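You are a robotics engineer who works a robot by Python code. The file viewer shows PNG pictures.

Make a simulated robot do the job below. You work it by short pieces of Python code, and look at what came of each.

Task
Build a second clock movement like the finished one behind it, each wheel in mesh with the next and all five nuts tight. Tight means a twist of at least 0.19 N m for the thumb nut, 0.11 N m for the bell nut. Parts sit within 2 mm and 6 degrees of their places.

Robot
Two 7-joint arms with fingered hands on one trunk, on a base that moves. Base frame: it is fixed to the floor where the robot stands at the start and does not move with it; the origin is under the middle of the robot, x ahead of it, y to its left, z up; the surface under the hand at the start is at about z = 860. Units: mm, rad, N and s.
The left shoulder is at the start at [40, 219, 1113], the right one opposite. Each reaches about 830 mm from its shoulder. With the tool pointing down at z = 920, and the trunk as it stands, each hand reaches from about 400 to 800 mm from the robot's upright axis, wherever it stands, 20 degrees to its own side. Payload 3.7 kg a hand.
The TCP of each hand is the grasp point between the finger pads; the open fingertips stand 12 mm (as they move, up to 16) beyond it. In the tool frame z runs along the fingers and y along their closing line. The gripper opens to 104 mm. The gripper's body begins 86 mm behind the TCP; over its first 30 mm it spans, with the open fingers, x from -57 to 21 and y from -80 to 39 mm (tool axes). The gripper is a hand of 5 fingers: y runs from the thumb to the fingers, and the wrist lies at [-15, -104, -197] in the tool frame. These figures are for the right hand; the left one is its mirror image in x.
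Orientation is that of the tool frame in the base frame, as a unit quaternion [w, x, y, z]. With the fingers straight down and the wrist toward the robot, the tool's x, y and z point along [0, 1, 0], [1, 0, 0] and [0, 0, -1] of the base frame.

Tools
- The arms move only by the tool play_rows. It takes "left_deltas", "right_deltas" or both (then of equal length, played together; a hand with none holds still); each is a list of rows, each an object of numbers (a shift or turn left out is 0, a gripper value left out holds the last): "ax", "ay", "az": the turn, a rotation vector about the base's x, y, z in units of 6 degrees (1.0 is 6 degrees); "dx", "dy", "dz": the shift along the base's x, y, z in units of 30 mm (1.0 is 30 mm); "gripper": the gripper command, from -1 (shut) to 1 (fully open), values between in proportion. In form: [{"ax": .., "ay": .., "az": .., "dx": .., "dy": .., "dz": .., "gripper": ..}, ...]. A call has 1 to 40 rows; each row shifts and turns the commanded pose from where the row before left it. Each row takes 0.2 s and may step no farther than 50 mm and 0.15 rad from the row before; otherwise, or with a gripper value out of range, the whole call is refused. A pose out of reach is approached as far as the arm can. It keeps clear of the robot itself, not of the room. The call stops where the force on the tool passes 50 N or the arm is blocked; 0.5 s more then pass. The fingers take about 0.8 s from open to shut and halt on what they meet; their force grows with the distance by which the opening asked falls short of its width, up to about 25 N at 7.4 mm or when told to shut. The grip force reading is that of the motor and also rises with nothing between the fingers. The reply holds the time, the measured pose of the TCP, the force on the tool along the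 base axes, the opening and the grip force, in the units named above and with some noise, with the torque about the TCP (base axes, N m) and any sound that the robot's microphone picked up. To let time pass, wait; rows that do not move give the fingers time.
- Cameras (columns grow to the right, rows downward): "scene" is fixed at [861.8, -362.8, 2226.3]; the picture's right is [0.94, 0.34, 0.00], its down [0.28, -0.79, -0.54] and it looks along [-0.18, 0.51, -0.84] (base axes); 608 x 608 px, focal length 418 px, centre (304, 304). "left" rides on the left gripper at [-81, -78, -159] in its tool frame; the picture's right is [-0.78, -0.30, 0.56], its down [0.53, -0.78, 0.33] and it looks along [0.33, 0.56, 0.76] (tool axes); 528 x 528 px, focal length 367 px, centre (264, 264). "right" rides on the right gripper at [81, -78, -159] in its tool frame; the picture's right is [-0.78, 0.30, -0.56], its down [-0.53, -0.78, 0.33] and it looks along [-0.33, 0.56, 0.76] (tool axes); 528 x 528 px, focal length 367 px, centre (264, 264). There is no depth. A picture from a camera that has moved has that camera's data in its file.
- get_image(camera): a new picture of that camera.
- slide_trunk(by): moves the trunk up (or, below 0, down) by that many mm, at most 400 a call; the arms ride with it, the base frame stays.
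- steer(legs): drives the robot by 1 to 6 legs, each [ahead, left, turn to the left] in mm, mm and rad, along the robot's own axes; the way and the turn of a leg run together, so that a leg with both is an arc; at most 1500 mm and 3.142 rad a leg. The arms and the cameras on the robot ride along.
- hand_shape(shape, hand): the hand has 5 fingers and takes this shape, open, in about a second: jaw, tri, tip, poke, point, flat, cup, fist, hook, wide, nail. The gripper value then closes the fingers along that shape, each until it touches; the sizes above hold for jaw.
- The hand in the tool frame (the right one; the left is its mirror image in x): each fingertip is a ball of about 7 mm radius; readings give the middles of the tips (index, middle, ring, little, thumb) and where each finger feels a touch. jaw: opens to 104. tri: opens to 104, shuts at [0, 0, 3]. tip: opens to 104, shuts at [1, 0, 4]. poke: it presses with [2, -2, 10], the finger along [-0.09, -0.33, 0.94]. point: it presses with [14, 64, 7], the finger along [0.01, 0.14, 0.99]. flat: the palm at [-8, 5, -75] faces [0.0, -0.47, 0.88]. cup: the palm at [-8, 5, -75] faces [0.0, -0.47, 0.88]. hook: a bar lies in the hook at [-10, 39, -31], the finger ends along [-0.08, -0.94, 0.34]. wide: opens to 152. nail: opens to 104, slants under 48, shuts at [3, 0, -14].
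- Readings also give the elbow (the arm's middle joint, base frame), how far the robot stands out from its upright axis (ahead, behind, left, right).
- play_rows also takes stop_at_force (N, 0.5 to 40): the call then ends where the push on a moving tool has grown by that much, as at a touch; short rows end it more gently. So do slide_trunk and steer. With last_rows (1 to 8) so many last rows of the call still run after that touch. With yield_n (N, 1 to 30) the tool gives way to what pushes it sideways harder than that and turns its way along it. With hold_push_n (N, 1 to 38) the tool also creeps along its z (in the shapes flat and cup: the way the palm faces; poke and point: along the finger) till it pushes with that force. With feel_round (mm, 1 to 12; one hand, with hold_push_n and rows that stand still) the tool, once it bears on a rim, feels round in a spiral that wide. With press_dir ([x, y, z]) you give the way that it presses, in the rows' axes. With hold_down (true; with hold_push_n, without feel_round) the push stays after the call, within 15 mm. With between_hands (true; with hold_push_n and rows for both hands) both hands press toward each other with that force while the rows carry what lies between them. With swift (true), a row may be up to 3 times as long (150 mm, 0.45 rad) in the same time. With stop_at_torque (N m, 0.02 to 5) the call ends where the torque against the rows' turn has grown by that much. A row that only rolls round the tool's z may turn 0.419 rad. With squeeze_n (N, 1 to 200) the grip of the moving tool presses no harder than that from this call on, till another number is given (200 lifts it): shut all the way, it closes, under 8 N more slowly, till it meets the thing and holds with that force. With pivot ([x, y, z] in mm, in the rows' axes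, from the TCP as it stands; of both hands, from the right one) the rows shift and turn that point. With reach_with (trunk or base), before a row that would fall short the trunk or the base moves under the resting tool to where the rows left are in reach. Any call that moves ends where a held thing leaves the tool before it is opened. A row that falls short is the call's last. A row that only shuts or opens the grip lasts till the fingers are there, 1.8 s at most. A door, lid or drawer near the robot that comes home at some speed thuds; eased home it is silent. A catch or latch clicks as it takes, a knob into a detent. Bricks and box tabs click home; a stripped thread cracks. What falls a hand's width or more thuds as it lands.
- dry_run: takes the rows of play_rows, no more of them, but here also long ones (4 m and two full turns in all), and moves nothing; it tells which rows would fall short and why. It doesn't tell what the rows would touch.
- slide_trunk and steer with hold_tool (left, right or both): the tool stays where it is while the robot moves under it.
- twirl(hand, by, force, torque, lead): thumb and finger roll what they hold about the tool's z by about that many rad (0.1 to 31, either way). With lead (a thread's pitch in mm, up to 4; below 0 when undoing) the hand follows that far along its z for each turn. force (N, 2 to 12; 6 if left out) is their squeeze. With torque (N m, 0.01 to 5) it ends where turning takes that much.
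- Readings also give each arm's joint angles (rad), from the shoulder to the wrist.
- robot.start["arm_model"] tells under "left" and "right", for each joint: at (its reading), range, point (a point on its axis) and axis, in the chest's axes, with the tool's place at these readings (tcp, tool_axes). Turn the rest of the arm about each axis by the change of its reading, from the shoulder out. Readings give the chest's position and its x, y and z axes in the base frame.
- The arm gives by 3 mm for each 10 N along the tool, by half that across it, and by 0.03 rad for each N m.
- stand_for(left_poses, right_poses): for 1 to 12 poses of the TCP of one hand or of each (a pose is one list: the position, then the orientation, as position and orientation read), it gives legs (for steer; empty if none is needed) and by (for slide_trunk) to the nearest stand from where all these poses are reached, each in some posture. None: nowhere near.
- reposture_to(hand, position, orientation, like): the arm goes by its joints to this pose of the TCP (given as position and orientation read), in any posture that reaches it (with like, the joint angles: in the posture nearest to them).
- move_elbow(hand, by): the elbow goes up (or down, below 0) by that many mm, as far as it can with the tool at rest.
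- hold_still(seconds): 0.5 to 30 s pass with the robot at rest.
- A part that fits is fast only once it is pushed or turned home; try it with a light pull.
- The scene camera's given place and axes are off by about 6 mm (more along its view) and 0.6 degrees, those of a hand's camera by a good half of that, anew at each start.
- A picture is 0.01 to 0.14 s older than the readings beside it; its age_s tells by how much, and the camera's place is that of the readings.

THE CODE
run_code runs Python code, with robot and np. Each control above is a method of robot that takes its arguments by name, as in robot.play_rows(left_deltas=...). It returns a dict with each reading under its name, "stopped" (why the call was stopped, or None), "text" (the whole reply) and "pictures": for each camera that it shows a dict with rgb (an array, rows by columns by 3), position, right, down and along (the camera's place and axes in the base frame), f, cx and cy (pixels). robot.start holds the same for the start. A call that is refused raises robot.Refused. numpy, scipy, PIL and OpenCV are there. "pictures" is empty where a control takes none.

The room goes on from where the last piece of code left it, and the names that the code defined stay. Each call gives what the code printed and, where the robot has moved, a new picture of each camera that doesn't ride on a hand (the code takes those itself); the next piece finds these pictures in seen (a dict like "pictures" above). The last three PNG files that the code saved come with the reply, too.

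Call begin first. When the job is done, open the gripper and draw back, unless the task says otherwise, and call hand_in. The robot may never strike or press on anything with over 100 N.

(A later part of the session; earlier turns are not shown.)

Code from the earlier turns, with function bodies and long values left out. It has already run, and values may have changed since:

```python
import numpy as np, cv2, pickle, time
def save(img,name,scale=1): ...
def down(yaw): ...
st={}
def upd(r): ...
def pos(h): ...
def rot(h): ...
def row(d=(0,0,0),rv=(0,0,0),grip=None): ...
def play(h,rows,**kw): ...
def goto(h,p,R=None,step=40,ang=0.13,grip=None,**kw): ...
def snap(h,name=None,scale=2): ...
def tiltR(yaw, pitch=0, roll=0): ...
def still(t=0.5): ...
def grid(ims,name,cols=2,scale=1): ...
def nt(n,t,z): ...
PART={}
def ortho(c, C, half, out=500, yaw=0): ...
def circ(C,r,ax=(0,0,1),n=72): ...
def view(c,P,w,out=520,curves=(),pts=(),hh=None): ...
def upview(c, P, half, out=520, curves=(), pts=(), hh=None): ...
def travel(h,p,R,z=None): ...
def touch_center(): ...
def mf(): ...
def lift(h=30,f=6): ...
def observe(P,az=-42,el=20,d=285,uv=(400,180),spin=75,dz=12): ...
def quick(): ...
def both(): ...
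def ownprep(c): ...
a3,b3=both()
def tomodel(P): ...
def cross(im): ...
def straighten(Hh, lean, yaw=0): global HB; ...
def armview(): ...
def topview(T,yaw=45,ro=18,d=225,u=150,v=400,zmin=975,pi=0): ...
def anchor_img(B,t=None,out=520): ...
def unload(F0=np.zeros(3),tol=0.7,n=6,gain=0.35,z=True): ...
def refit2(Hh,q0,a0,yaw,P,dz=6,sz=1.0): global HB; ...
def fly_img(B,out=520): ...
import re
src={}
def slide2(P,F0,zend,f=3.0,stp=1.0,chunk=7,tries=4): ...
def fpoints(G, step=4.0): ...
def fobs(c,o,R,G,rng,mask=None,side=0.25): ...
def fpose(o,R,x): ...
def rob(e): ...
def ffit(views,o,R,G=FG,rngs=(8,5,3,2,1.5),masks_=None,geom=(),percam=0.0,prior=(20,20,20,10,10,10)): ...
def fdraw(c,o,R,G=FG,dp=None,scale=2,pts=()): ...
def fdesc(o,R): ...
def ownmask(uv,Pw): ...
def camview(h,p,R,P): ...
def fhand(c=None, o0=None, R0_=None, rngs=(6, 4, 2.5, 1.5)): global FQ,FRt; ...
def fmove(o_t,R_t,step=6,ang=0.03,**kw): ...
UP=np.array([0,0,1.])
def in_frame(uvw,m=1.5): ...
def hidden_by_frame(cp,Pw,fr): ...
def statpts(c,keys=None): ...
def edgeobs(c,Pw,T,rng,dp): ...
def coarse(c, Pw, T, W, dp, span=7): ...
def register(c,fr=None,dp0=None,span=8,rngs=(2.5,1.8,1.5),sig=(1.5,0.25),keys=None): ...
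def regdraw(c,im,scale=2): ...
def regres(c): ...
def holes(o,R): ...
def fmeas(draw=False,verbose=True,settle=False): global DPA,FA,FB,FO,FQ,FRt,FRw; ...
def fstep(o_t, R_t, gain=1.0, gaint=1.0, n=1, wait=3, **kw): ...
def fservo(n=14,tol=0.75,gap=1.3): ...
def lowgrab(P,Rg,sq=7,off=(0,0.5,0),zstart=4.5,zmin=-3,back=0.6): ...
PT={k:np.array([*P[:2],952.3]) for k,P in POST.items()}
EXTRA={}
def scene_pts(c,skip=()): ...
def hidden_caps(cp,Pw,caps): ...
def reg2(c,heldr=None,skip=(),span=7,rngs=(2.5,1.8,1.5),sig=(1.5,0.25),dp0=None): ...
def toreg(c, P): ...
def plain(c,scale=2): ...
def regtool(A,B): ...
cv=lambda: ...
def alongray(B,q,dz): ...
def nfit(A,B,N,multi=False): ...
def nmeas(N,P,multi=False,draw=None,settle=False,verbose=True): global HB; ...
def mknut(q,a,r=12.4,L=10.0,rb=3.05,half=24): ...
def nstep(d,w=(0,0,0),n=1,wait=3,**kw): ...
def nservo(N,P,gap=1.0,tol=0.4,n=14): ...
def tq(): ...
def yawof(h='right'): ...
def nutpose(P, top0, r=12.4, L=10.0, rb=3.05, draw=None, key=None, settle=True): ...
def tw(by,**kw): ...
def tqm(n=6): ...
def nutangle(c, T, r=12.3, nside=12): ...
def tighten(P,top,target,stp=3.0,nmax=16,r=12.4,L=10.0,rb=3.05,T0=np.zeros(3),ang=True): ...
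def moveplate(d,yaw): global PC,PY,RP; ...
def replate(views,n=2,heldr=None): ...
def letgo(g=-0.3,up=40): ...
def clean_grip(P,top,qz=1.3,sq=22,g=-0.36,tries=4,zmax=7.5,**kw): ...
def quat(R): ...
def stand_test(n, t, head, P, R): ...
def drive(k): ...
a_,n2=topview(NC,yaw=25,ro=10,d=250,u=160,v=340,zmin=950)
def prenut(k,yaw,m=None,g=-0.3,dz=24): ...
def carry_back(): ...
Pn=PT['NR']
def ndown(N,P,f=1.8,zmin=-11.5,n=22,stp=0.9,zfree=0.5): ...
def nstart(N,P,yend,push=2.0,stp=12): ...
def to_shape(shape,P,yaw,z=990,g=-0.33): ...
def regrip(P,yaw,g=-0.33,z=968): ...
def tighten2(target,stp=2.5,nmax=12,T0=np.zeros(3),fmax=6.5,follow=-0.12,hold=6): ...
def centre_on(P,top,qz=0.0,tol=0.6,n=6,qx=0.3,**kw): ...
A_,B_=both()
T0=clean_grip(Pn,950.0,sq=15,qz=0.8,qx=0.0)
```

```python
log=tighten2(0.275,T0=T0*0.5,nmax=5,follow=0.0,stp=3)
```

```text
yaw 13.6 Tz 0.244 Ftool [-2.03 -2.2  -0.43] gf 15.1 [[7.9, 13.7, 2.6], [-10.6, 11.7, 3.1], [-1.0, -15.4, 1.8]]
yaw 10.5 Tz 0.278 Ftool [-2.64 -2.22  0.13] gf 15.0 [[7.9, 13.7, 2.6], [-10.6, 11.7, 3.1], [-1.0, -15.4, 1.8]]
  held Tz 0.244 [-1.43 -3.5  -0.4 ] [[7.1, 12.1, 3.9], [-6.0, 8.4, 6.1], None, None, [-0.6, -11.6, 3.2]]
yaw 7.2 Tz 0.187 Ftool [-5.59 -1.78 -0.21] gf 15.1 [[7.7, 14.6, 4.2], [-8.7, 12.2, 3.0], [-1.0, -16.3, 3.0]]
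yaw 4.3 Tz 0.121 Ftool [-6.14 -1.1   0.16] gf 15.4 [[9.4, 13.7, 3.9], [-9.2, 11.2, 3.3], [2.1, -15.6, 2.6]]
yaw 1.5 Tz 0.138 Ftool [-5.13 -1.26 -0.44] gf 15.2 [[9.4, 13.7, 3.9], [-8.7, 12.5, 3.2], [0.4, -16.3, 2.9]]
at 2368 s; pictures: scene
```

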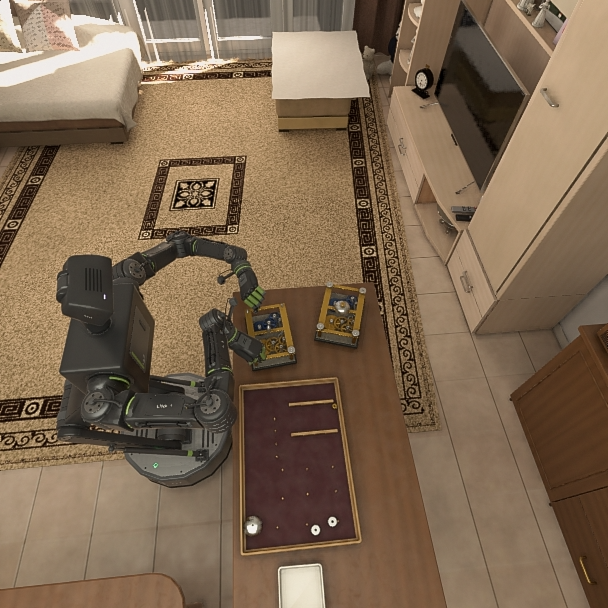

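```python
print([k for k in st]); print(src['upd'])
play('right',[row(grip=-0.3),row()]); print(mf()); play('right',[row([0,0,4])]*6,stop_at_force=4)
goto('right',[Pn[0],Pn[1],978],down(30),step=8,ang=0.1)
T,qn=nutpose(Pn,950.0,draw='a.png')
A_,B_=both(); reg2(B_); save(ortho(B_,T,16,800),'b.png'); print(nutangle(B_,T))
```

```text
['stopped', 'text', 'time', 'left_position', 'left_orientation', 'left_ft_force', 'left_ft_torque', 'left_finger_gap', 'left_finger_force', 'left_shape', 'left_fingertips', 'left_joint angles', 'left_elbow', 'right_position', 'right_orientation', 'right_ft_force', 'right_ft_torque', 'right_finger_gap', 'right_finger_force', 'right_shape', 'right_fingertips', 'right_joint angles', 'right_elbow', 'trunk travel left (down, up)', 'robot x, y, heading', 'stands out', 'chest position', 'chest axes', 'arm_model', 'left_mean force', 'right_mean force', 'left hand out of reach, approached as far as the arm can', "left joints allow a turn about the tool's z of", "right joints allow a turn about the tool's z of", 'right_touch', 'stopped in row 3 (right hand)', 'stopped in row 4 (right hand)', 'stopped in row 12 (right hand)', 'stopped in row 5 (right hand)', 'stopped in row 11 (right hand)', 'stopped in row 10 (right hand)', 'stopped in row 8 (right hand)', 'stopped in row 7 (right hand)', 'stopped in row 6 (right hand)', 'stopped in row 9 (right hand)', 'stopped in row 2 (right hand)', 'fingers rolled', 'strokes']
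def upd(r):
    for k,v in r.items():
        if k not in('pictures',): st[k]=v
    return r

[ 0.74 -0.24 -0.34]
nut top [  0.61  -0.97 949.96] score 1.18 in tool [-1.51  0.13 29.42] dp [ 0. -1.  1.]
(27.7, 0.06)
at 2375 s; pictures: scene, a.png, b.png
```

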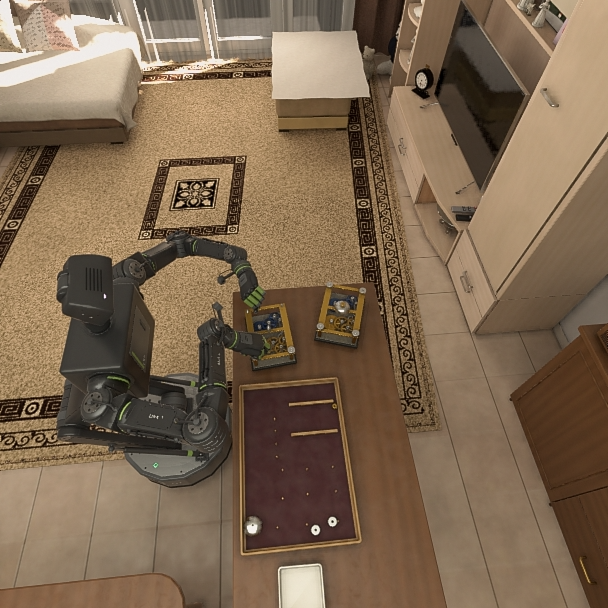

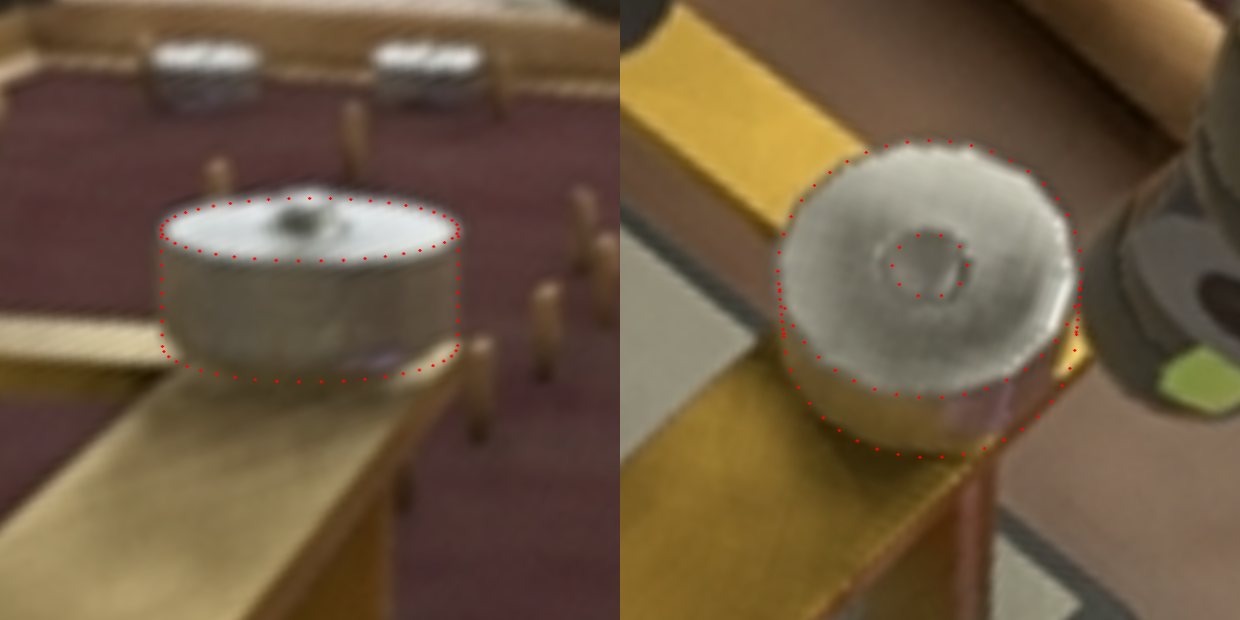

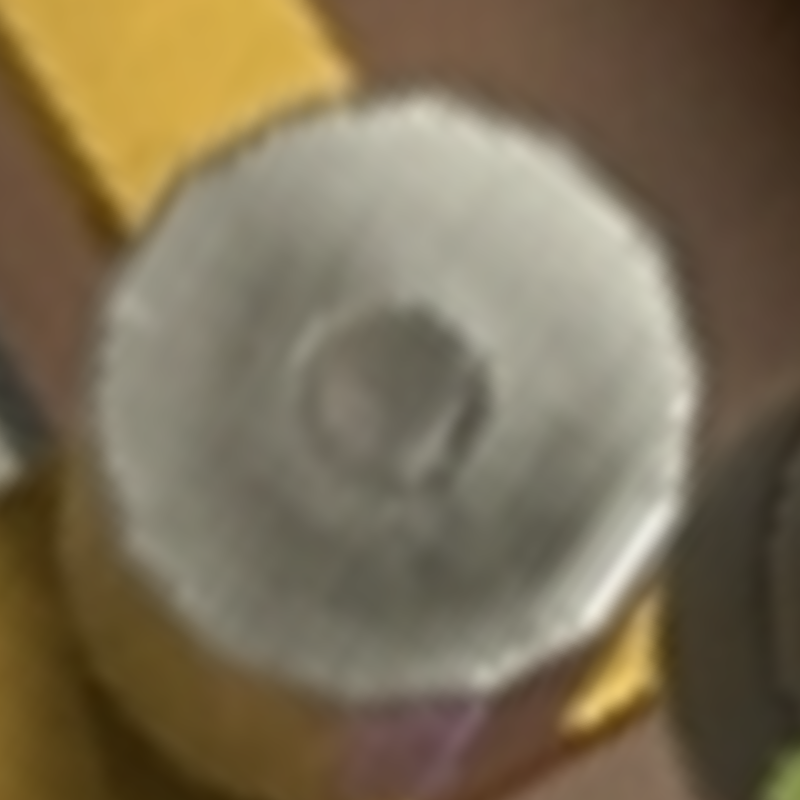

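```python
for ns in range(11,18): print(ns,nutangle(B_,T,12.2,ns),nutangle(n2,PART['N2'],12.3,ns) if 'rt' in n2 else None)
```

```text
11 (26.8, 0.06) (8.3, 0.02)
12 (27.9, 0.05) (1.5, 0.01)
13 (26.2, 0.05) (14.6, 0.01)
14 (16.6, 0.08) (0.6, 0.13)
15 (12.3, 0.04) (5.6, 0.02)
16 (13.8, 0.01) (7.0, 0.01)
17 (1.9, 0.02) (15.2, 0.02)
at 2375 s; pictures: none, as the robot has not moved
```

```python
EXTRA['NR']=(np.array([*PT['NR'][:2],950.1]),[(12.3,0,10,'tl')])
def to_tray():
    goto('right',pos('right')*[1,1,0]+[0,0,1040],step=15)
    goto('right',nt(554,-278,1040),down(50),step=30,ang=0.1)
    if pos('left')[2]<1065: goto('left',pos('left')*[1,1,0]+[0,0,1075],step=20)
    drive('B')
to_tray()
travel('right',PART['N2']+[-20,10,130],down(90),z=1000)
Pg,Rg=prenut('N2',113)
```

```text
[[-5.518536494823128, -227.91471277809595, 0.0], [0.0, 0.0, 0.5119310885968813]] None [196.3, -191.8, 0.966] [  96.85 -256.79    0.  ]
goto off [-0.07  2.7   1.5 ] 0.5251208174152511
top [ 915.3  -206.44  876.56] lean deg [-0.13 -0.12]
[1.03 1.56 0.06]
at 2393 s; pictures: scene, a.png
```

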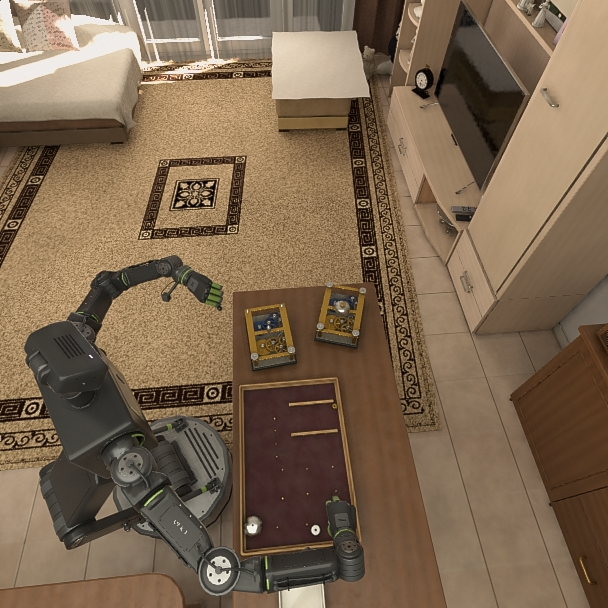

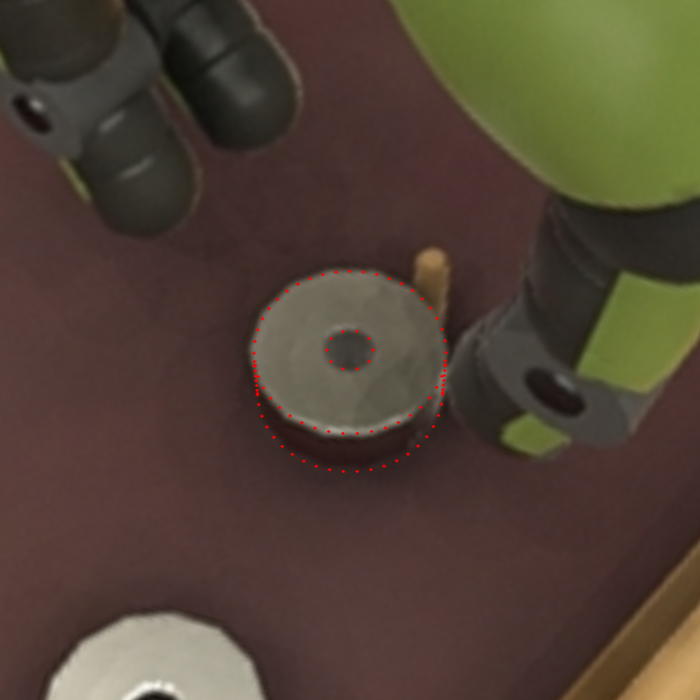

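```python
c=lowgrab(Pg+[0.2,0.3,0],Rg,sq=7,zstart=3.0); c2=snap('right')
assert all(t is not None for t in [st['right_touch'][j] for j in(0,1,4)]); lift(30)
c3=snap('right'); grid([view(c,Pg,55,450),view(c2,Pg,55,450),view(c3,pos('right'),55,450)],'a.png',3)
assert st['right_finger_gap']>12
carry_back()
Pn=PT['FL']; observe(Pn,az=-45,el=10,d=290,dz=8,spin=75)
travel('right',Pn+[0,0,45],down(75),z=1035); A_,B_=both()
print(reg2(B_,([0,0,4],[0,0,8],15)),regres(B_)); print(reg2(A_,([0,0,4],[0,0,8],15)),regres(A_))
save(regdraw(B_,plain(B_)),'b.png')
grid([upview(c,Pn-[0,0,7],16,480,pts=[Pn,Pn-[0,0,14.7]],curves=[circ(Pn-[0,0,0.9],2.95,UP),circ(Pn-[0,0,14.7],2.95,UP)]) for c in(A_,B_)],'c.png')
```

```text
[0.22 1.78 2.77] [ 0.21 -0.47 -0.07] [True, True, False, False, True]
[ 0.52 -0.22  1.17] [ 0.15  0.08 -0.22] [True, True, False, False, True]
[ 0.62 -0.52 -0.43] [-0.09 -0.22  0.13] [True, False, False, False, False]
[ 0.72 -0.82  0.17] [ 0.65 -0.23  1.09] [True, False, False, False, False]
gap 16.6 gf 6.6 [[7.3, 12.5, 6.0], [-4.9, 11.0, 4.3], None, None, [0.9, -13.6, 3.7]] [[8.8, 14.8, 3.7], [-9.1, 15.1, 3.9], [-24.9, -7.5, -58.8], [-36.4, -8.0, -63.7], [-0.5, -18.4, 2.9]] [-0.68 -1.22  1.27] [0.29 0.08 2.72]
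lifted [ 915.2 -208.3  907.5] [-0.16 -0.2  -0.47] [[6.4, 10.4, 3.9], [-4.7, 10.6, 4.3], None, None, [1.3, -13.3, 2.9]] gf 7.1
goto off [ 0.75 -3.59  1.6 ] 0.5471395141729245
[[6.9, 9.9, 4.5], [-5.6, 9.7, 4.4], None, None, [1.8, -12.6, 3.1]] [1.653, 1.122, -1.292, 1.929, 1.48, -1.299, 0.393]
[[0.0, 0.0, -0.5129999999999999], [5.558070147604, 232.41634593167998, 0.0]] None [97.7, 22.5, 0.465] [ 98.06 -20.9    0.  ]
[[6.7, 9.7, 4.1], [-6.1, 9.4, 3.8], None, None, [0.3, -11.6, 3.0]] 16.2
observer [ 687.  270. 1021.] minz 982 posts 131 axis 103 every row is in reach
goto off [-5.18 -0.36  2.72] 0.5215532533359288
goto off [-2.42 -0.4  -4.3 ] 0.5759755092913358
[-0.05 -1.2   0.43 -0.19 -0.05  0.42] {'fr': [-0.03, 0.07], 'FL': [-0.99, -0.76]}
[-1.54  0.35 -0.42 -0.13  0.02  0.02] {'fr': [0.41, 0.31], 'FL': [0.25, -0.37], 'FR': [-0.94, 0.72], 'NR': [0.1, 0.27], 'sFL': [0.47, -0.25]}
at 2425 s; pictures: scene, a.png, b.png, c.png
```

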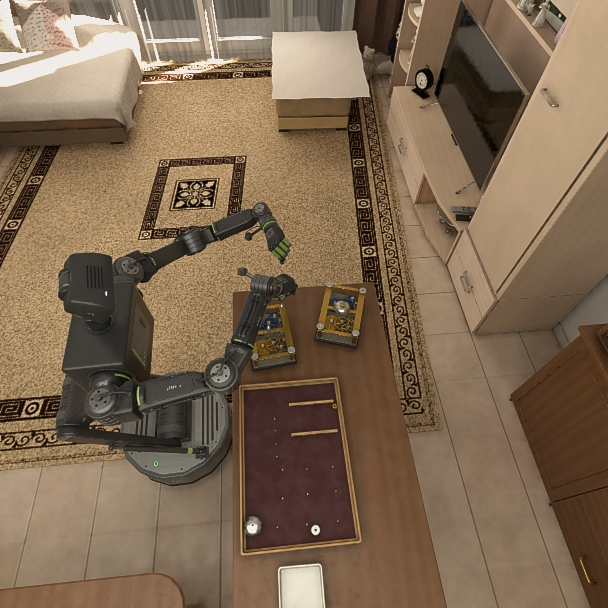

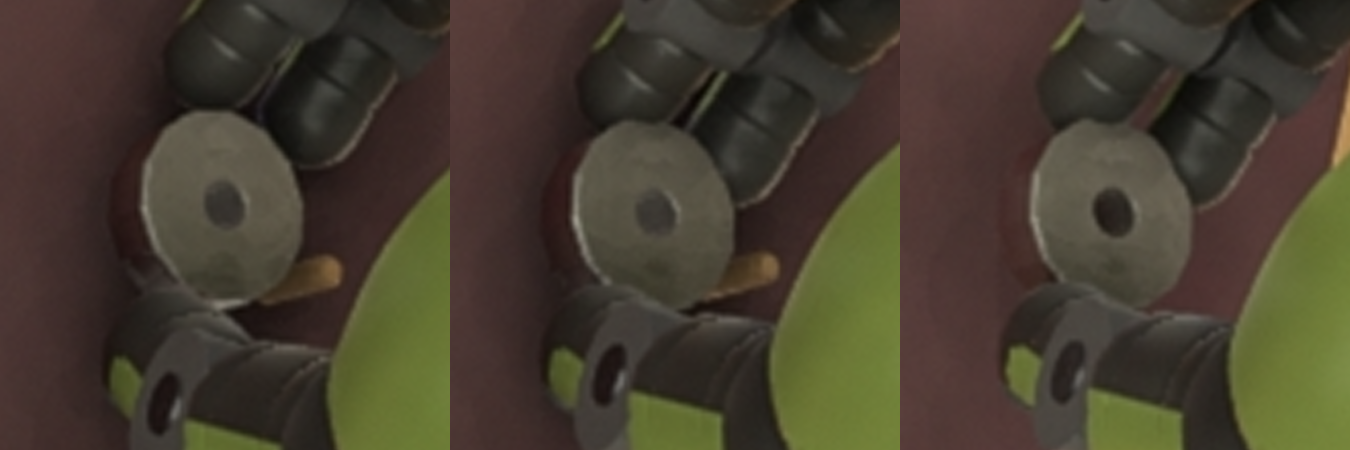

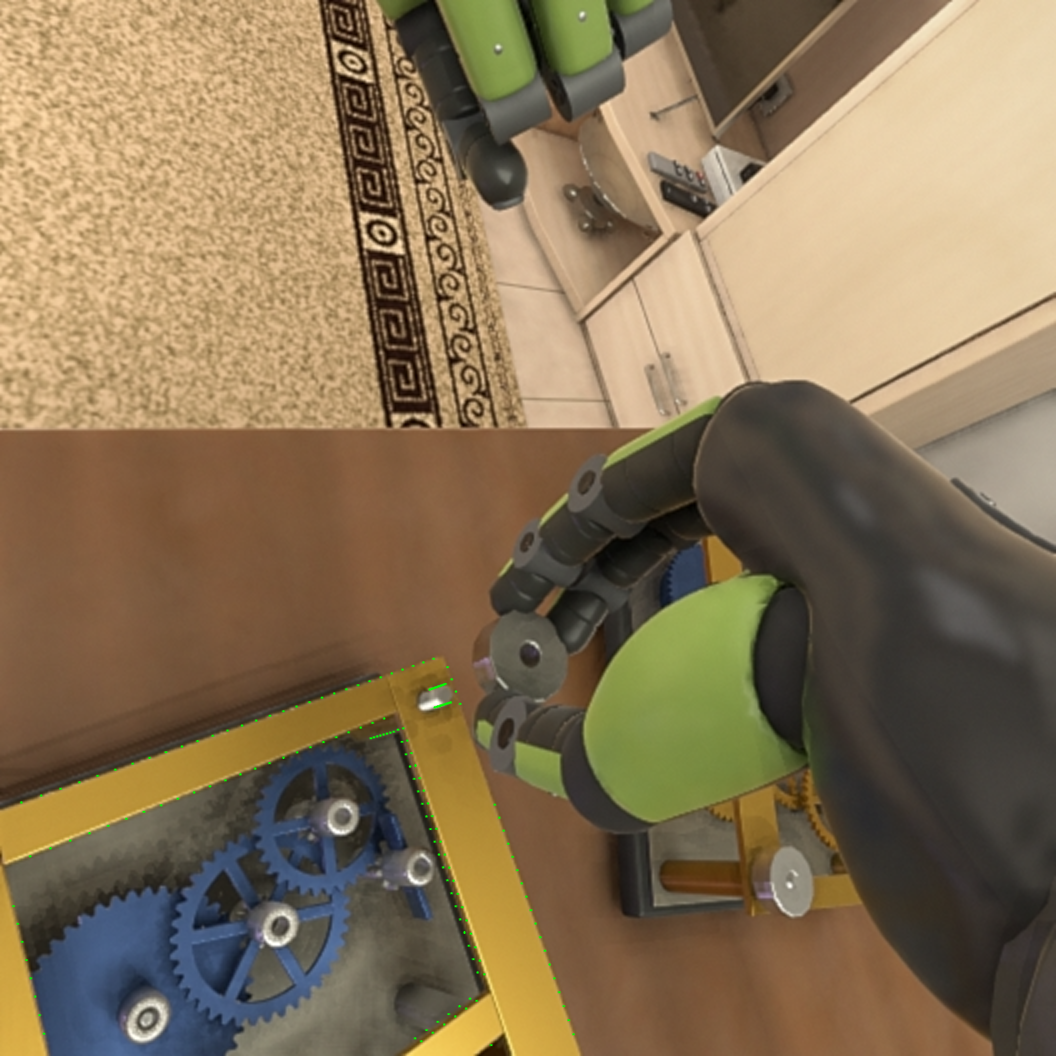

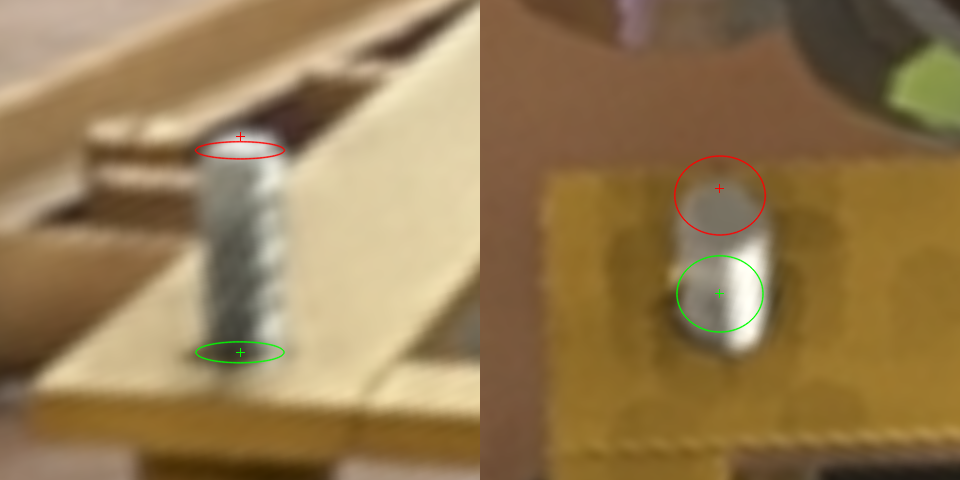

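```python
PT['FL']=PT['FL']+[-0.65,-0.5,0]; Pn=PT['FL']
goto('right',Pn+[0,0,24],down(75),step=8); still(); F0=mf()
Nn=mknut([*touch_center(),0.8],[0,0,-1]); _=nmeas(Nn,Pn,True,'a.png'); print(regres(Nn.A),regres(Nn.B))
```

```text
1.148 [0.33 1.17 0.89] [-0.01  4.34]
1.18 [0.38 0.92 1.18] [2.05 1.93]
1.178 [0.35 0.92 1.22] [2.13 1.87]
1.178 [0.35 0.93 1.26] [2.08 1.91]
foot [ 0.16  0.22 15.18] lean [-1.43  2.52] q [0.38 0.92 1.18] F [0. 0. 0.] dp [ 0.6 -1.2  0.8]
{'fr': [0.17, -0.05], 'FL': [0.46, -0.37], 'FR': [-1.04, 0.27], 'NR': [-0.05, 0.37], 'sFL': [0.5, -0.22]} {'fr': [-0.0, 0.01]}
at 2427 s; pictures: scene, a.png
```

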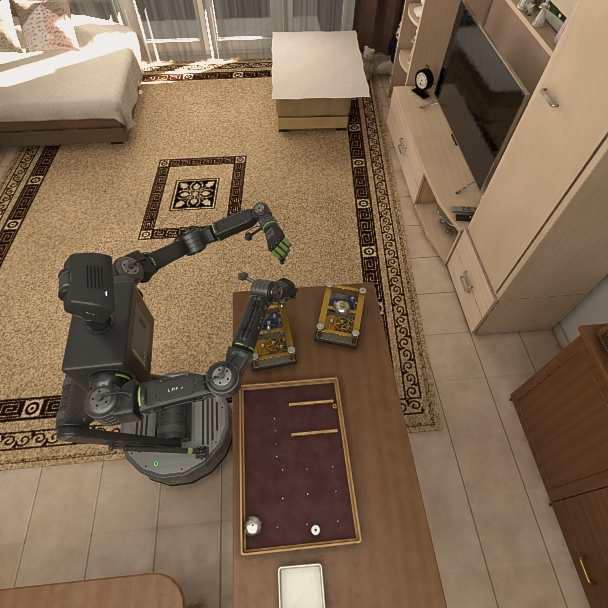

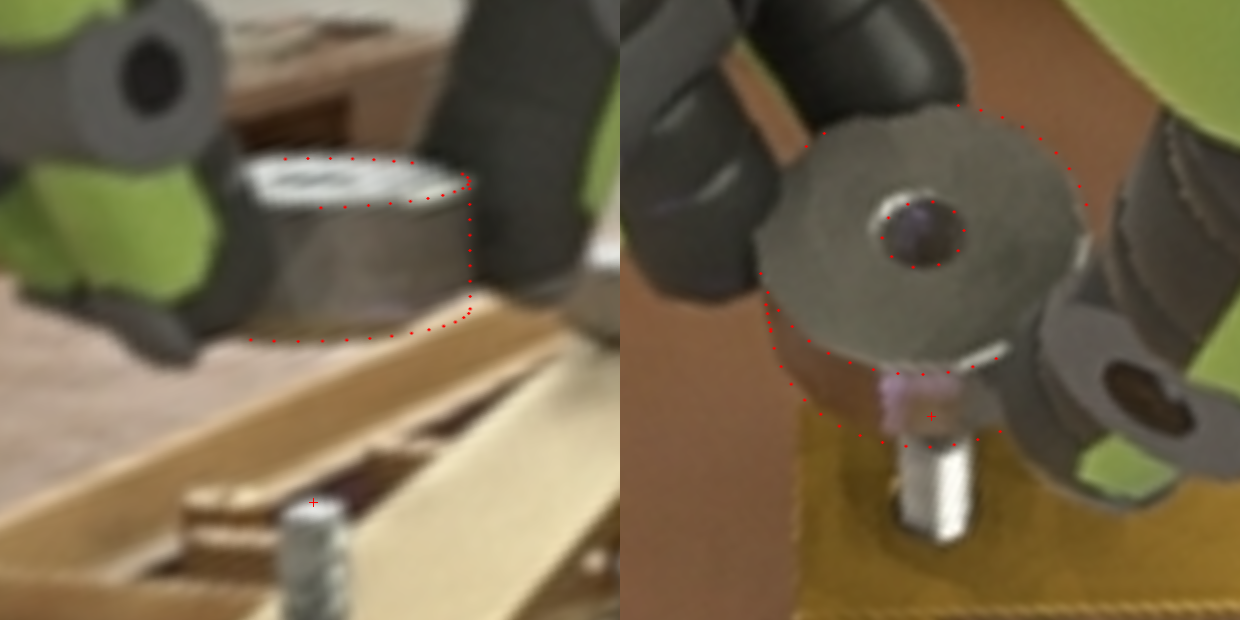

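```python
if nservo(Nn,Pn,gap=2.8,tol=0.45):
    e=ndown(Nn,Pn)
    if e[2]<-7: nstart(Nn,Pn,30)
_=nmeas(Nn,Pn,draw='a.png')
```

```text
foot [ 0.03  0.24 15.13] lean [-1.48  2.91] q [0.42 0.89 1.04] F [0. 0. 0.] dp [ 0.5 -1.1  0.6]
foot [-0.24  0.24  4.66] lean [1.03 1.73] q [0.19 0.62 1.64] F [-0.49 -0.24 -0.13] dp [-0.2 -0.8 -0.8]
foot [ 0.26 -0.56  2.77] lean [0.4  1.13] q [0.14 0.59 1.85] F [-0.13 -0.57 -0.18] dp [ 0.4 -1.9  0.2]
foot [ 0.28 -0.35  2.69] lean [-0.69 -0.11] q [0.14 0.5  1.93] F [-0.73 -0.19  0.22] dp [ 0.4 -1.8  0.3]
foot [-0.65  0.07  2.18] lean [-0.33 -1.66] q [0.18 0.3  1.81] F [-0.67 -0.66  0.24] dp [-0.5 -1.   0.9]
foot [-0.52  0.2   2.19] lean [-0.57 -1.11] q [0.18 0.57 1.85] F [-0.58 -0.24 -0.21] dp [-0.4 -1.   0.9]
foot [ 0.1  -0.22  0.99] lean [-0.99 -0.94] q [0.24 0.57 1.82] F [-0.59 -0.68 -0.02] dp [ 0.8 -0.6  0.2]
foot [-0.41 -0.1   0.58] lean [-0.89 -0.61] q [0.2  0.6  1.93] F [-0.4  -0.31  0.05] dp [-0.3 -1.  -0.4]
foot [ 0.07  0.02 -0.67] lean [-1.57 -0.62] q [0.22 0.42 1.71] F [-0.42 -1.09  0.32] dp [ 0.6 -1.1 -0.2]
foot [-0.17 -0.12 -1.22] lean [-2.25 -0.65] q [-0.25  0.49  1.6 ] F [ 0.56 -0.64  0.3 ] dp [ 0.6 -0.9  0.8]
foot [-0.18 -0.18 -1.76] lean [-2.77 -0.27] q [-0.35  0.42  1.3 ] F [ 1.86 -0.68  1.36] dp [-0.3 -1.8  0.2]
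foot [-0.25 -0.22 -2.31] lean [-1.27 -0.48] q [-0.12  0.46  1.33] F [ 0.49 -0.13  0.68] dp [ 0.2 -1.   0.8]
foot [-0.16 -0.91 -3.77] lean [-0.7   0.16] q [-0.18  0.62  1.46] F [ 0.48 -0.29  0.53] dp [ 0.3 -1.4  0.6]
foot [-0.02 -1.02 -5.08] lean [-0.61 -0.41] q [0.05 0.49 1.47] F [-0.29  0.39  0.49] dp [-0.5 -0.7 -0.9]
foot [ 0.   -0.81 -6.63] lean [-1.29 -0.78] q [-0.02  0.51  1.41] F [0.12 0.14 0.13] dp [-0.4 -1.5  0.9]
foot [-0.03 -0.57 -6.65] lean [-1.42 -1.7 ] q [-0.09  0.77  1.28] F [1.   0.61 0.52] dp [-0.4 -1.4  0.9]
foot [ 0.31 -0.37 -7.39] lean [-1.44 -1.22] q [-0.07  0.67  1.52] F [-0.28 -0.46  0.25] dp [-0.3 -1.6  0. ]
foot [ 0.21 -0.56 -7.78] lean [-0.74 -0.96] q [-0.12  0.8   1.48] F [0.97 0.4  0.65] dp [-0.3 -1.6 -0.1]
foot [ 0.53 -0.74 -8.27] lean [-0.64 -1.1 ] q [0.02 0.74 1.62] F [-0.73  0.21  0.62] dp [-0.3  0.2  0.9]
foot [ 0.54 -0.45 -9.16] lean [-0.94  0.09] q [0.14 1.37 1.15] F [0.53 2.09 0.56] dp [-0.1 -0.9  0.9]
foot [ 0.55 -0.54 -9.18] lean [-1.03  0.65] q [0.46 1.22 0.69] F [-1.17  1.49  2.46] dp [-0.  -0.9  0.9]
yaw 63.6 [-0.05  0.01  0.  ] foot [ 0.68 -0.28 -9.11] lean [-1.03  0.36] q [-0.25  0.63  0.62] F [ 1.33 -1.9   2.17] dp [-1.1 -1.3  0.7]
yaw 52.5 [-0.03  0.02  0.04] foot [ 0.98 -0.53 -9.23] lean [-0.74  0.33] q [ 0.2  -0.15  0.36] F [-0.58 -2.56  0.17] dp [-0.1 -1.8  0.8]
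yaw 40.9 [-0.01  0.03  0.06] foot [ 0.96 -0.64 -9.2 ] lean [-0.7   0.44] q [-0.01  0.86  0.61] F [1.77 0.05 1.11] dp [ 0.2 -0.5  0.1]
yaw 29.6 [-0.01  0.   -0.01] foot [ 1.61 -0.38 -9.29] lean [-0.74  0.53] q [-0.02  1.14  0.53] F [ 2.15 -0.56  2.93] dp [ 0.7 -0.3 -0.4]
foot [ 1.81 -0.32 -9.29] lean [-1.14  0.32] q [-0.    1.23  0.53] F [ 2.15 -0.56  2.93] dp [ 0.8 -0.4 -0.5]
at 2452 s; pictures: scene, a.png
```

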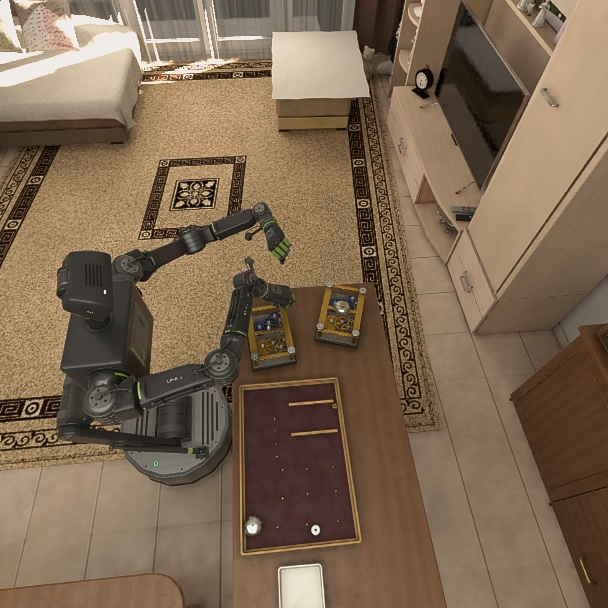

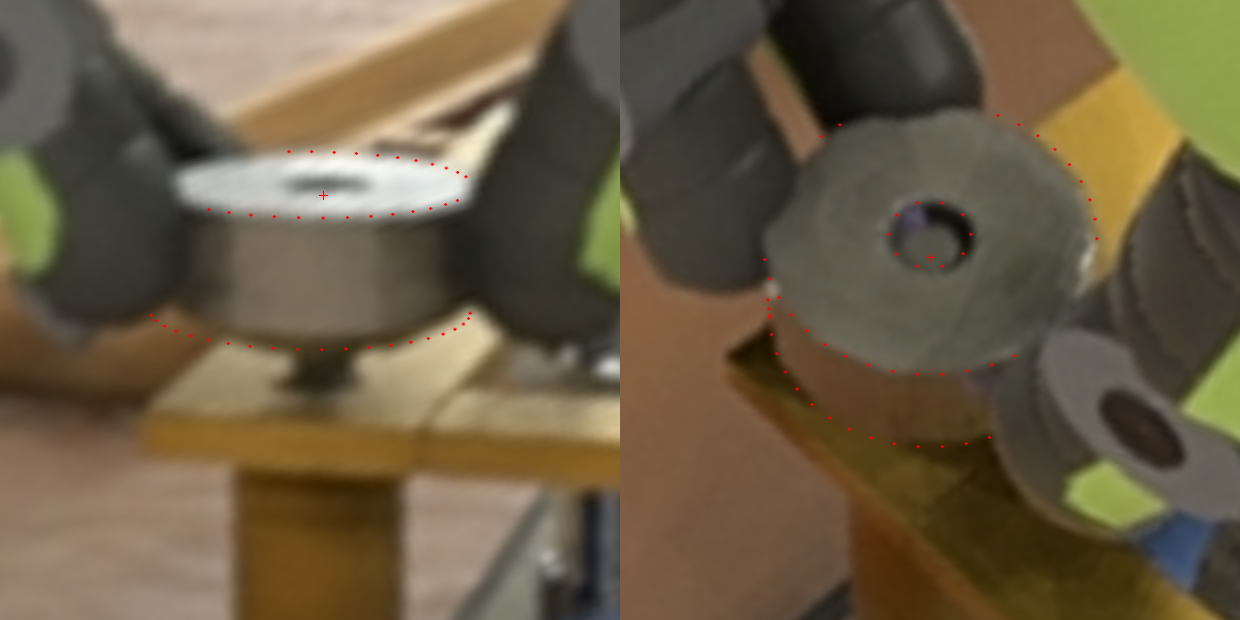

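```python
def upd(r):
    for k,v in r.items():
        if k not in('pictures',):
            if k not in st and not k.startswith('stopped'): print('NEW READING',k,v)
            st[k]=v
    if re.search(r'sound|crack|thud|click',r.get('text','')): print('SOUND:',[l for l in r['text'].split('\n') if re.search(r'sound|crack|thud|click',l)])
    return r
def run_down(key,yaw=55):
    P=PT[key]; unload(F0); to_shape('tip',P,yaw); EXTRA[key]=(P-[0,0,3],[(1,0,1,'l')])
    top=centre_on(P,953.8,qz=0.8,qx=0)
    r=tw(12.5,force=6,lead=1.3); top=centre_on(P,top-2.6,qz=1.2,qx=0)
    r=tw(8,force=7,lead=1.1); T,qn=nutpose(P,950.0,draw='a.png'); print(mf())
run_down('FL')
```

```text
load [-0.43  1.32  0.19]
nut top [  0.62  -0.39 953.76] score 1.24 in tool [-0.28  1.08 16.71] dp [-0.1 -1.7 -0.1]
nut top [  0.77  -0.45 953.73] score 1.31 in tool [0.27 0.63 1.29] dp [ 0.5 -1.2 -0.2]
{'stopped': None, 'time': 2508.2, 'fingers rolled': 12.514, 'strokes': 19} moved [-1.6  0.6 -3.1] yaw 55.2 t 40
['fingers rolled: 12.514', 'strokes: 19']
nut top [  0.72  -0.58 950.95] score 1.16 in tool [ 0.02 -0.11  1.81] dp [ 0.2 -1.2 -0.4]
{'stopped': None, 'time': 2546.6, 'fingers rolled': 7.994, 'strokes': 11} moved [ 1.1 -4.  -0.5] yaw 31.1 t 38
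['fingers rolled: 7.994', 'strokes: 11']
nut top [  1.16  -0.49 950.06] score 1.13 in tool [1.94 2.82 1.62] dp [ 0.7 -0.7 -0.8]
[ 0.78 -0.24  0.38]
at 2547 s; pictures: scene, a.png
```

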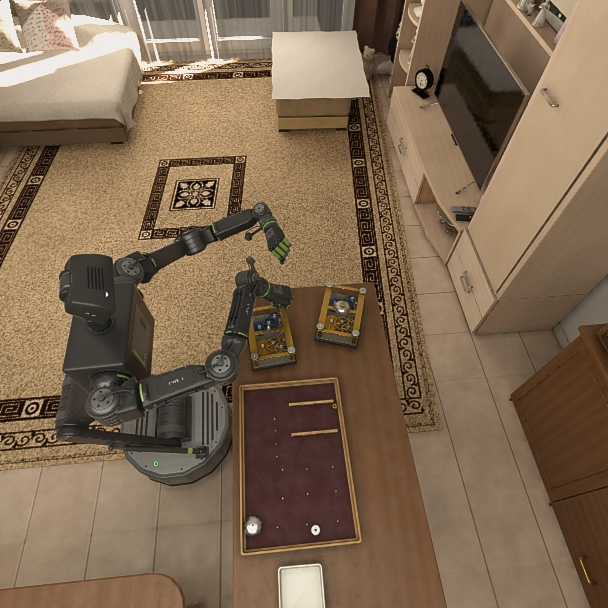

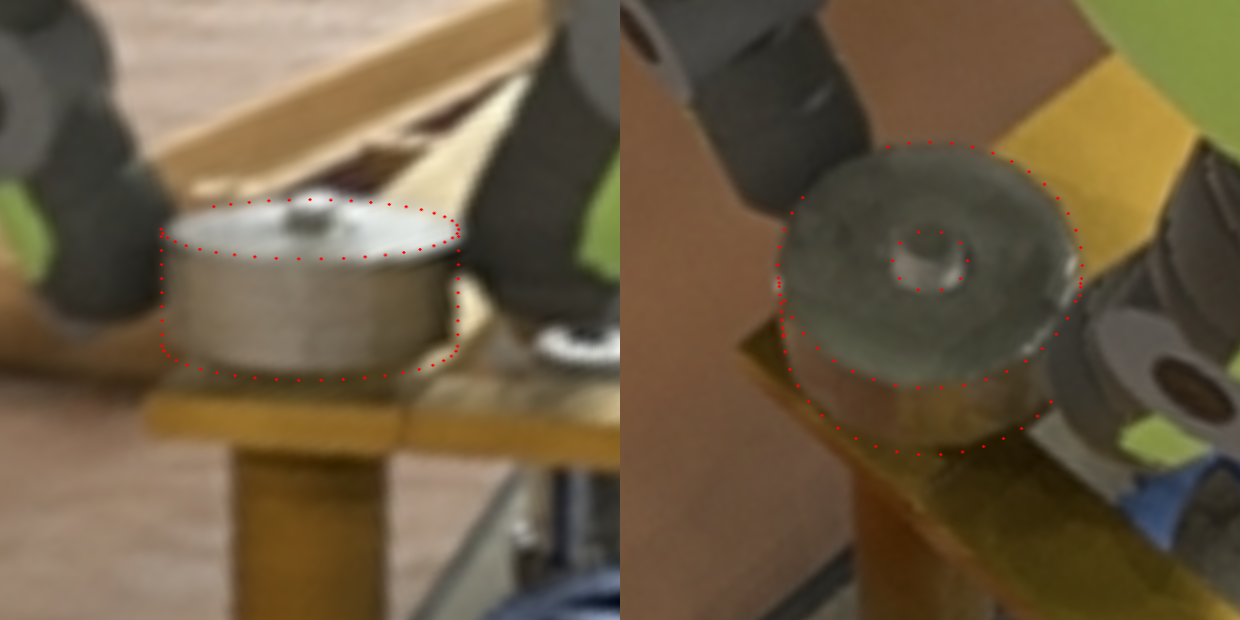

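```python
code=r'''
def tighten3(target,stp=3.0,nmax=16,T0=np.zeros(3),fmax=6.0,hold=6,drop=0.08):
    log=[0]
    for i in range(nmax):
        rr=play('right',[row([0,0,0],[0,0,np.radians(-stp)])]+[row()]*2)
        T_,F=tqm(3); tz=(T_-T0)[2]; ft=np.array(st['right_fingertips'])
        print('yaw %.1f Tz %.3f'%(yawof(),tz),'Ftool',rot('right').T@F,'gf',st['right_finger_force'],ft[[0,1,4]].tolist())
        if rr['stopped'] or np.linalg.norm(F[:2])>fmax or tz<max(log)-drop: print('slip or side force'); break
        log.append(tz)
        if tz>target:
            T_,F=tqm(hold); print('  held Tz %.3f'%(T_-T0)[2],F,st['right_touch'])
            if (T_-T0)[2]>target-0.012: return True
    return False
'''
open('/workdir/lib51.py','w').write(code); exec(code)
to_shape('tri',Pn,72,g=-0.36)
T0=clean_grip(Pn,950.0,sq=15,qz=1.0,qx=0.0)
if T0 is not None: print(tighten3(0.26,T0=T0*0.5))
```

```text
goto off [-2.27 -1.9   1.5 ] 0.058397693440070265
nut top [  0.49  -0.33 949.95] score 1.12 in tool [-2.02  3.57 20.33] dp [-0.2 -0.9  0.3]
nut top [  0.46  -0.43 949.92] score 1.19 in tool [ 0.13 -0.95 -0.17] dp [-1.  -1.3  0.3]
nut top [  0.44  -0.51 949.94] score 1.17 in tool [-0.54 -0.07  0.36] dp [-1.2 -1.8  0.7]
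nut top [  0.53  -0.46 949.85] score 1.16 in tool [ 0.7  -0.17  1.41] dp [-0.9 -0.5  0. ]
nut top [  0.81  -0.38 949.81] score 1.22 in tool [0.34 0.86 0.98] dp [ 0.4 -1.9  1.3]
nut top [  0.7   -0.45 949.76] score 1.17 in tool [ 0.74 -0.09  0.12] dp [ 0.7 -1.6  0.8]
gf 10.8 [[5.7, 10.1, 3.8], [-6.2, 9.9, 4.2], None, None, [1.9, -14.2, 3.1]] [ 0.36  0.45 -0.13] zero [ 0.01  0.01 -0.02]
yaw 69.0 Tz 0.057 Ftool [ 1.19 -0.89  0.24] gf 14.9 [[9.2, 12.7, 4.1], [-8.8, 13.3, 3.2], [-1.3, -18.7, 1.8]]
yaw 66.1 Tz 0.090 Ftool [-2.57  0.3   0.02] gf 15.4 [[9.2, 12.7, 4.1], [-7.8, 12.6, 3.4], [-1.3, -18.7, 1.8]]
yaw 63.0 Tz 0.107 Ftool [-2.74  2.63  0.06] gf 15.0 [[8.4, 12.6, 2.5], [-9.1, 14.2, 3.9], [-0.9, -18.3, 1.8]]
yaw 60.5 Tz 0.173 Ftool [-0.56  2.8   0.2 ] gf 14.7 [[7.3, 13.8, 4.1], [-9.1, 14.2, 3.9], [-0.9, -18.3, 1.8]]
yaw 57.2 Tz 0.183 Ftool [-0.54  3.36  0.13] gf 15.1 [[9.7, 12.9, 3.6], [-9.1, 14.2, 3.9], [-0.9, -18.3, 1.8]]
yaw 54.5 Tz 0.217 Ftool [-1.5   2.83 -0.37] gf 14.8 [[8.4, 14.0, 4.0], [-8.9, 14.3, 2.9], [-0.8, -18.1, 3.5]]
yaw 51.5 Tz 0.157 Ftool [-1.43  2.16  0.16] gf 15.1 [[8.4, 14.0, 4.0], [-8.9, 14.3, 2.9], [-0.8, -18.1, 3.5]]
yaw 48.2 Tz 0.170 Ftool [-0.97  3.42 -0.28] gf 14.9 [[8.7, 13.5, 3.7], [-8.9, 14.3, 2.9], [-0.8, -18.1, 3.5]]
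yaw 45.3 Tz 0.147 Ftool [-1.12  2.7  -0.14] gf 15.1 [[8.9, 14.0, 3.3], [-8.9, 14.3, 2.9], [-1.7, -18.7, 2.6]]
yaw 42.2 Tz 0.170 Ftool [-2.18  1.81 -0.18] gf 14.8 [[8.9, 14.0, 3.3], [-8.7, 13.1, 2.7], [-1.7, -18.7, 2.6]]
yaw 39.2 Tz 0.210 Ftool [-2.5   0.8  -0.21] gf 15.0 [[8.9, 14.0, 3.3], [-8.7, 13.1, 2.7], [-0.2, -18.2, 3.4]]
yaw 36.4 Tz 0.207 Ftool [-3.2   0.63  0.26] gf 14.7 [[8.9, 14.0, 3.3], [-8.7, 13.1, 2.7], [-0.3, -17.7, 2.1]]
yaw 33.1 Tz 0.223 Ftool [-4.02  1.28 -0.51] gf 15.0 [[8.9, 14.0, 3.3], [-8.7, 13.1, 2.7], [-0.3, -17.7, 2.1]]
yaw 30.3 Tz 0.233 Ftool [-3.55  2.25  0.26] gf 15.2 [[8.9, 14.0, 3.3], [-8.7, 13.1, 2.7], [-0.6, -18.6, 2.5]]
yaw 27.4 Tz 0.257 Ftool [-3.91  1.69 -0.55] gf 15.0 [[8.9, 14.0, 3.3], [-8.7, 13.1, 2.7], [-0.6, -18.6, 2.5]]
yaw 24.2 Tz 0.250 Ftool [-3.34  3.03  0.3 ] gf 15.0 [[8.9, 14.0, 3.3], [-8.7, 13.1, 2.7], [-0.6, -18.6, 2.5]]
False
at 2595 s; pictures: scene
```

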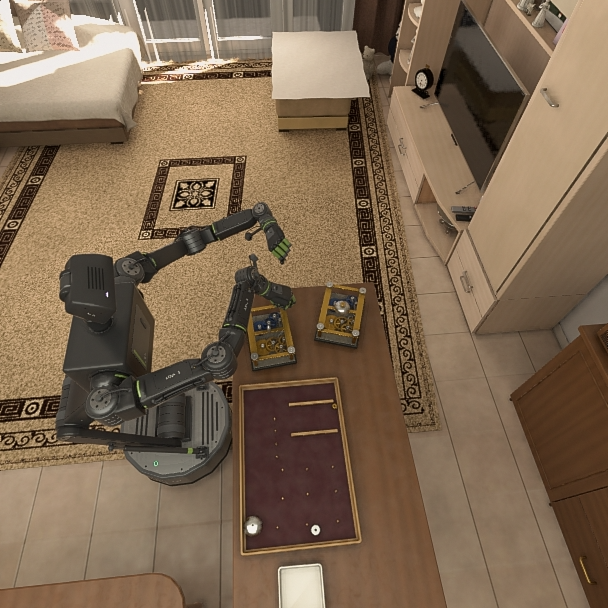

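```python
T_,F=tqm(8); print('held',(T_-T0*0.5)[2],F,st['right_touch'])
print(tighten3(0.262,T0=T0*0.5,nmax=2,stp=2.5))
letgo(); T,qn=nutpose(Pn,950.0,draw='a.png')
EXTRA['FL']=(np.array([*(PT['FL'][:2]+[0.3,-0.3]),950.0]),[(12.3,0,10,'tl')])
```

```text
held 0.2525 [ 4.12 -1.75  0.09] [[6.5, 11.0, 3.8], [-6.4, 10.5, 3.1], None, None, [0.9, -13.0, 1.9]]
yaw 21.9 Tz 0.267 Ftool [-2.87  2.58 -0.1 ] gf 15.4 [[8.9, 14.0, 3.3], [-8.7, 13.1, 2.7], [-0.6, -18.6, 2.5]]
  held Tz 0.248 [ 3.22 -2.28  0.1 ] [[5.9, 10.3, 4.1], [-7.0, 9.9, 3.4], None, None, [0.8, -12.3, 2.3]]
yaw 19.0 Tz 0.133 Ftool [-0.58  2.8   0.67] gf 14.4 [[9.8, 14.2, 3.6], [-9.8, 13.4, 3.3], [3.3, -17.6, 2.4]]
slip or side force
False
nut top [  0.92  -0.55 950.01] score 1.13 in tool [-0.67  0.16 40.38] dp [ 0.6 -1.4  1. ]
at 2608 s; pictures: scene, a.png
```

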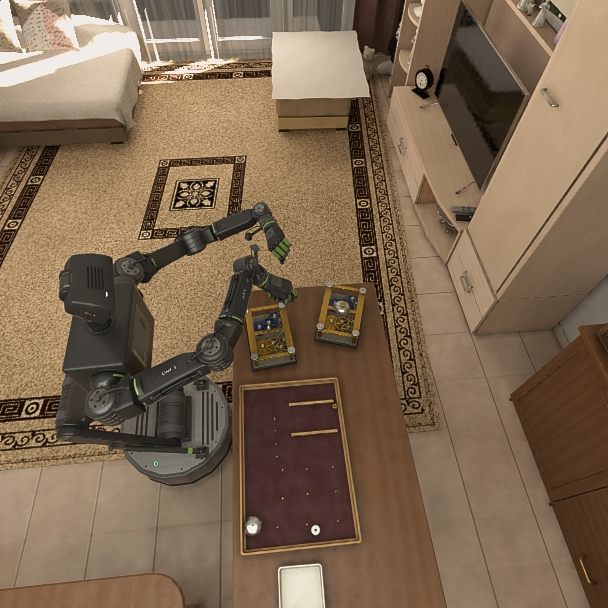

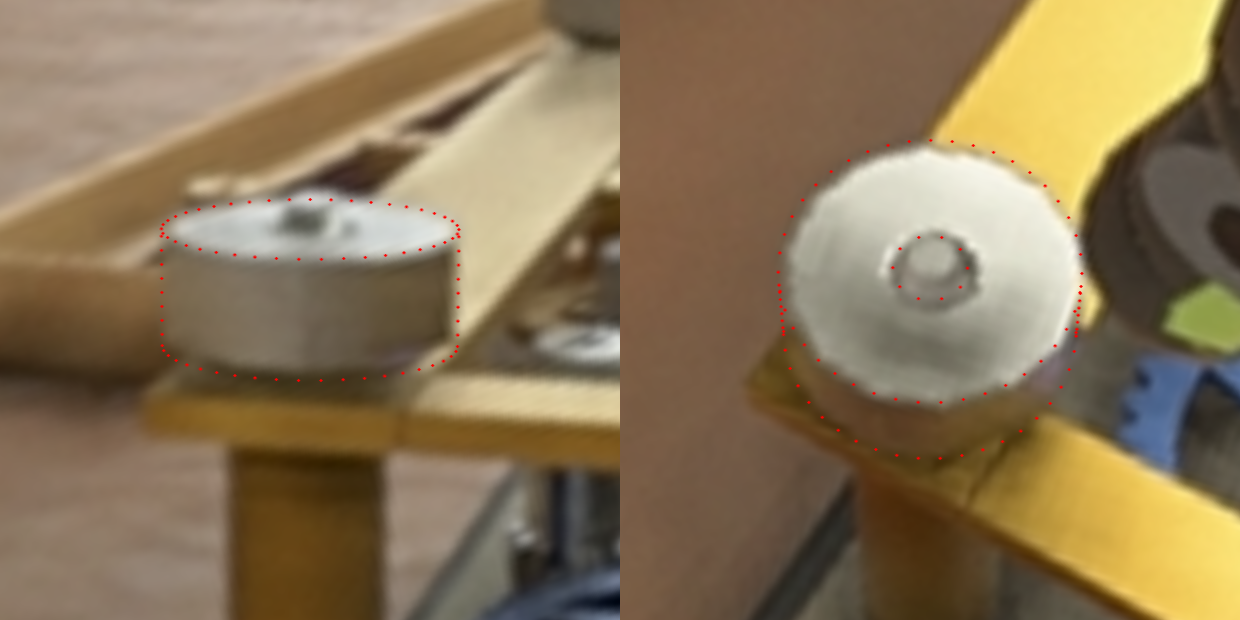

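```python
to_tray()
travel('right',PART['N1']+[-20,10,130],down(60),z=1000)
BELL=np.array([701.9,-295.9,882.0])
a_,b1=topview(BELL,yaw=75,ro=10,d=230,u=160,v=340,zmin=950)
a_,b2=topview(BELL,yaw=20,ro=10,d=230,u=160,v=340,zmin=950)
a_,b3=topview(BELL,yaw=60,ro=-15,d=230,u=200,v=200,zmin=950)
grid([upview(b,BELL-[0,0,6],40,500,pts=[BELL]) for b in(b1,b2,b3)],'b.png',3)
Pg,Rg=prenut('N1',58)
```

```text
[[-5.9664633456940805, -241.03013663228884, 0.0], [0.0, 0.0, 0.49493108859688123]] None [203.4, -197.9, 0.953] [ 100.71 -265.32    0.  ]
goto off [-1.8   4.14  1.1 ] 0.20362549135996794
goto off [ 2.63 -3.55 -0.3 ] 0.2483531437453197
goto off [ 0.05  2.49 -3.1 ] 0.27101119906909593
Traceback (most recent call last):
  File "code221", line 6, in <module>
    a_,b3=topview(BELL,yaw=60,ro=-15,d=230,u=200,v=200,zmin=950)
          ~~~~~~~^^^^^^^^^^^^^^^^^^^^^^^^^^^^^^^^^^^^^^^^^^^^^^^
RuntimeError: right hand would fall short: row 6 (row 6: joint 2, 6 at its end (1 is at the shoulder); short by 4.0 mm and 0.052 rad; another posture of the arm reaches the last pose; with reach_with the robot looks for a place from which the rows are in reach)
at 2627 s; pictures: scene
```

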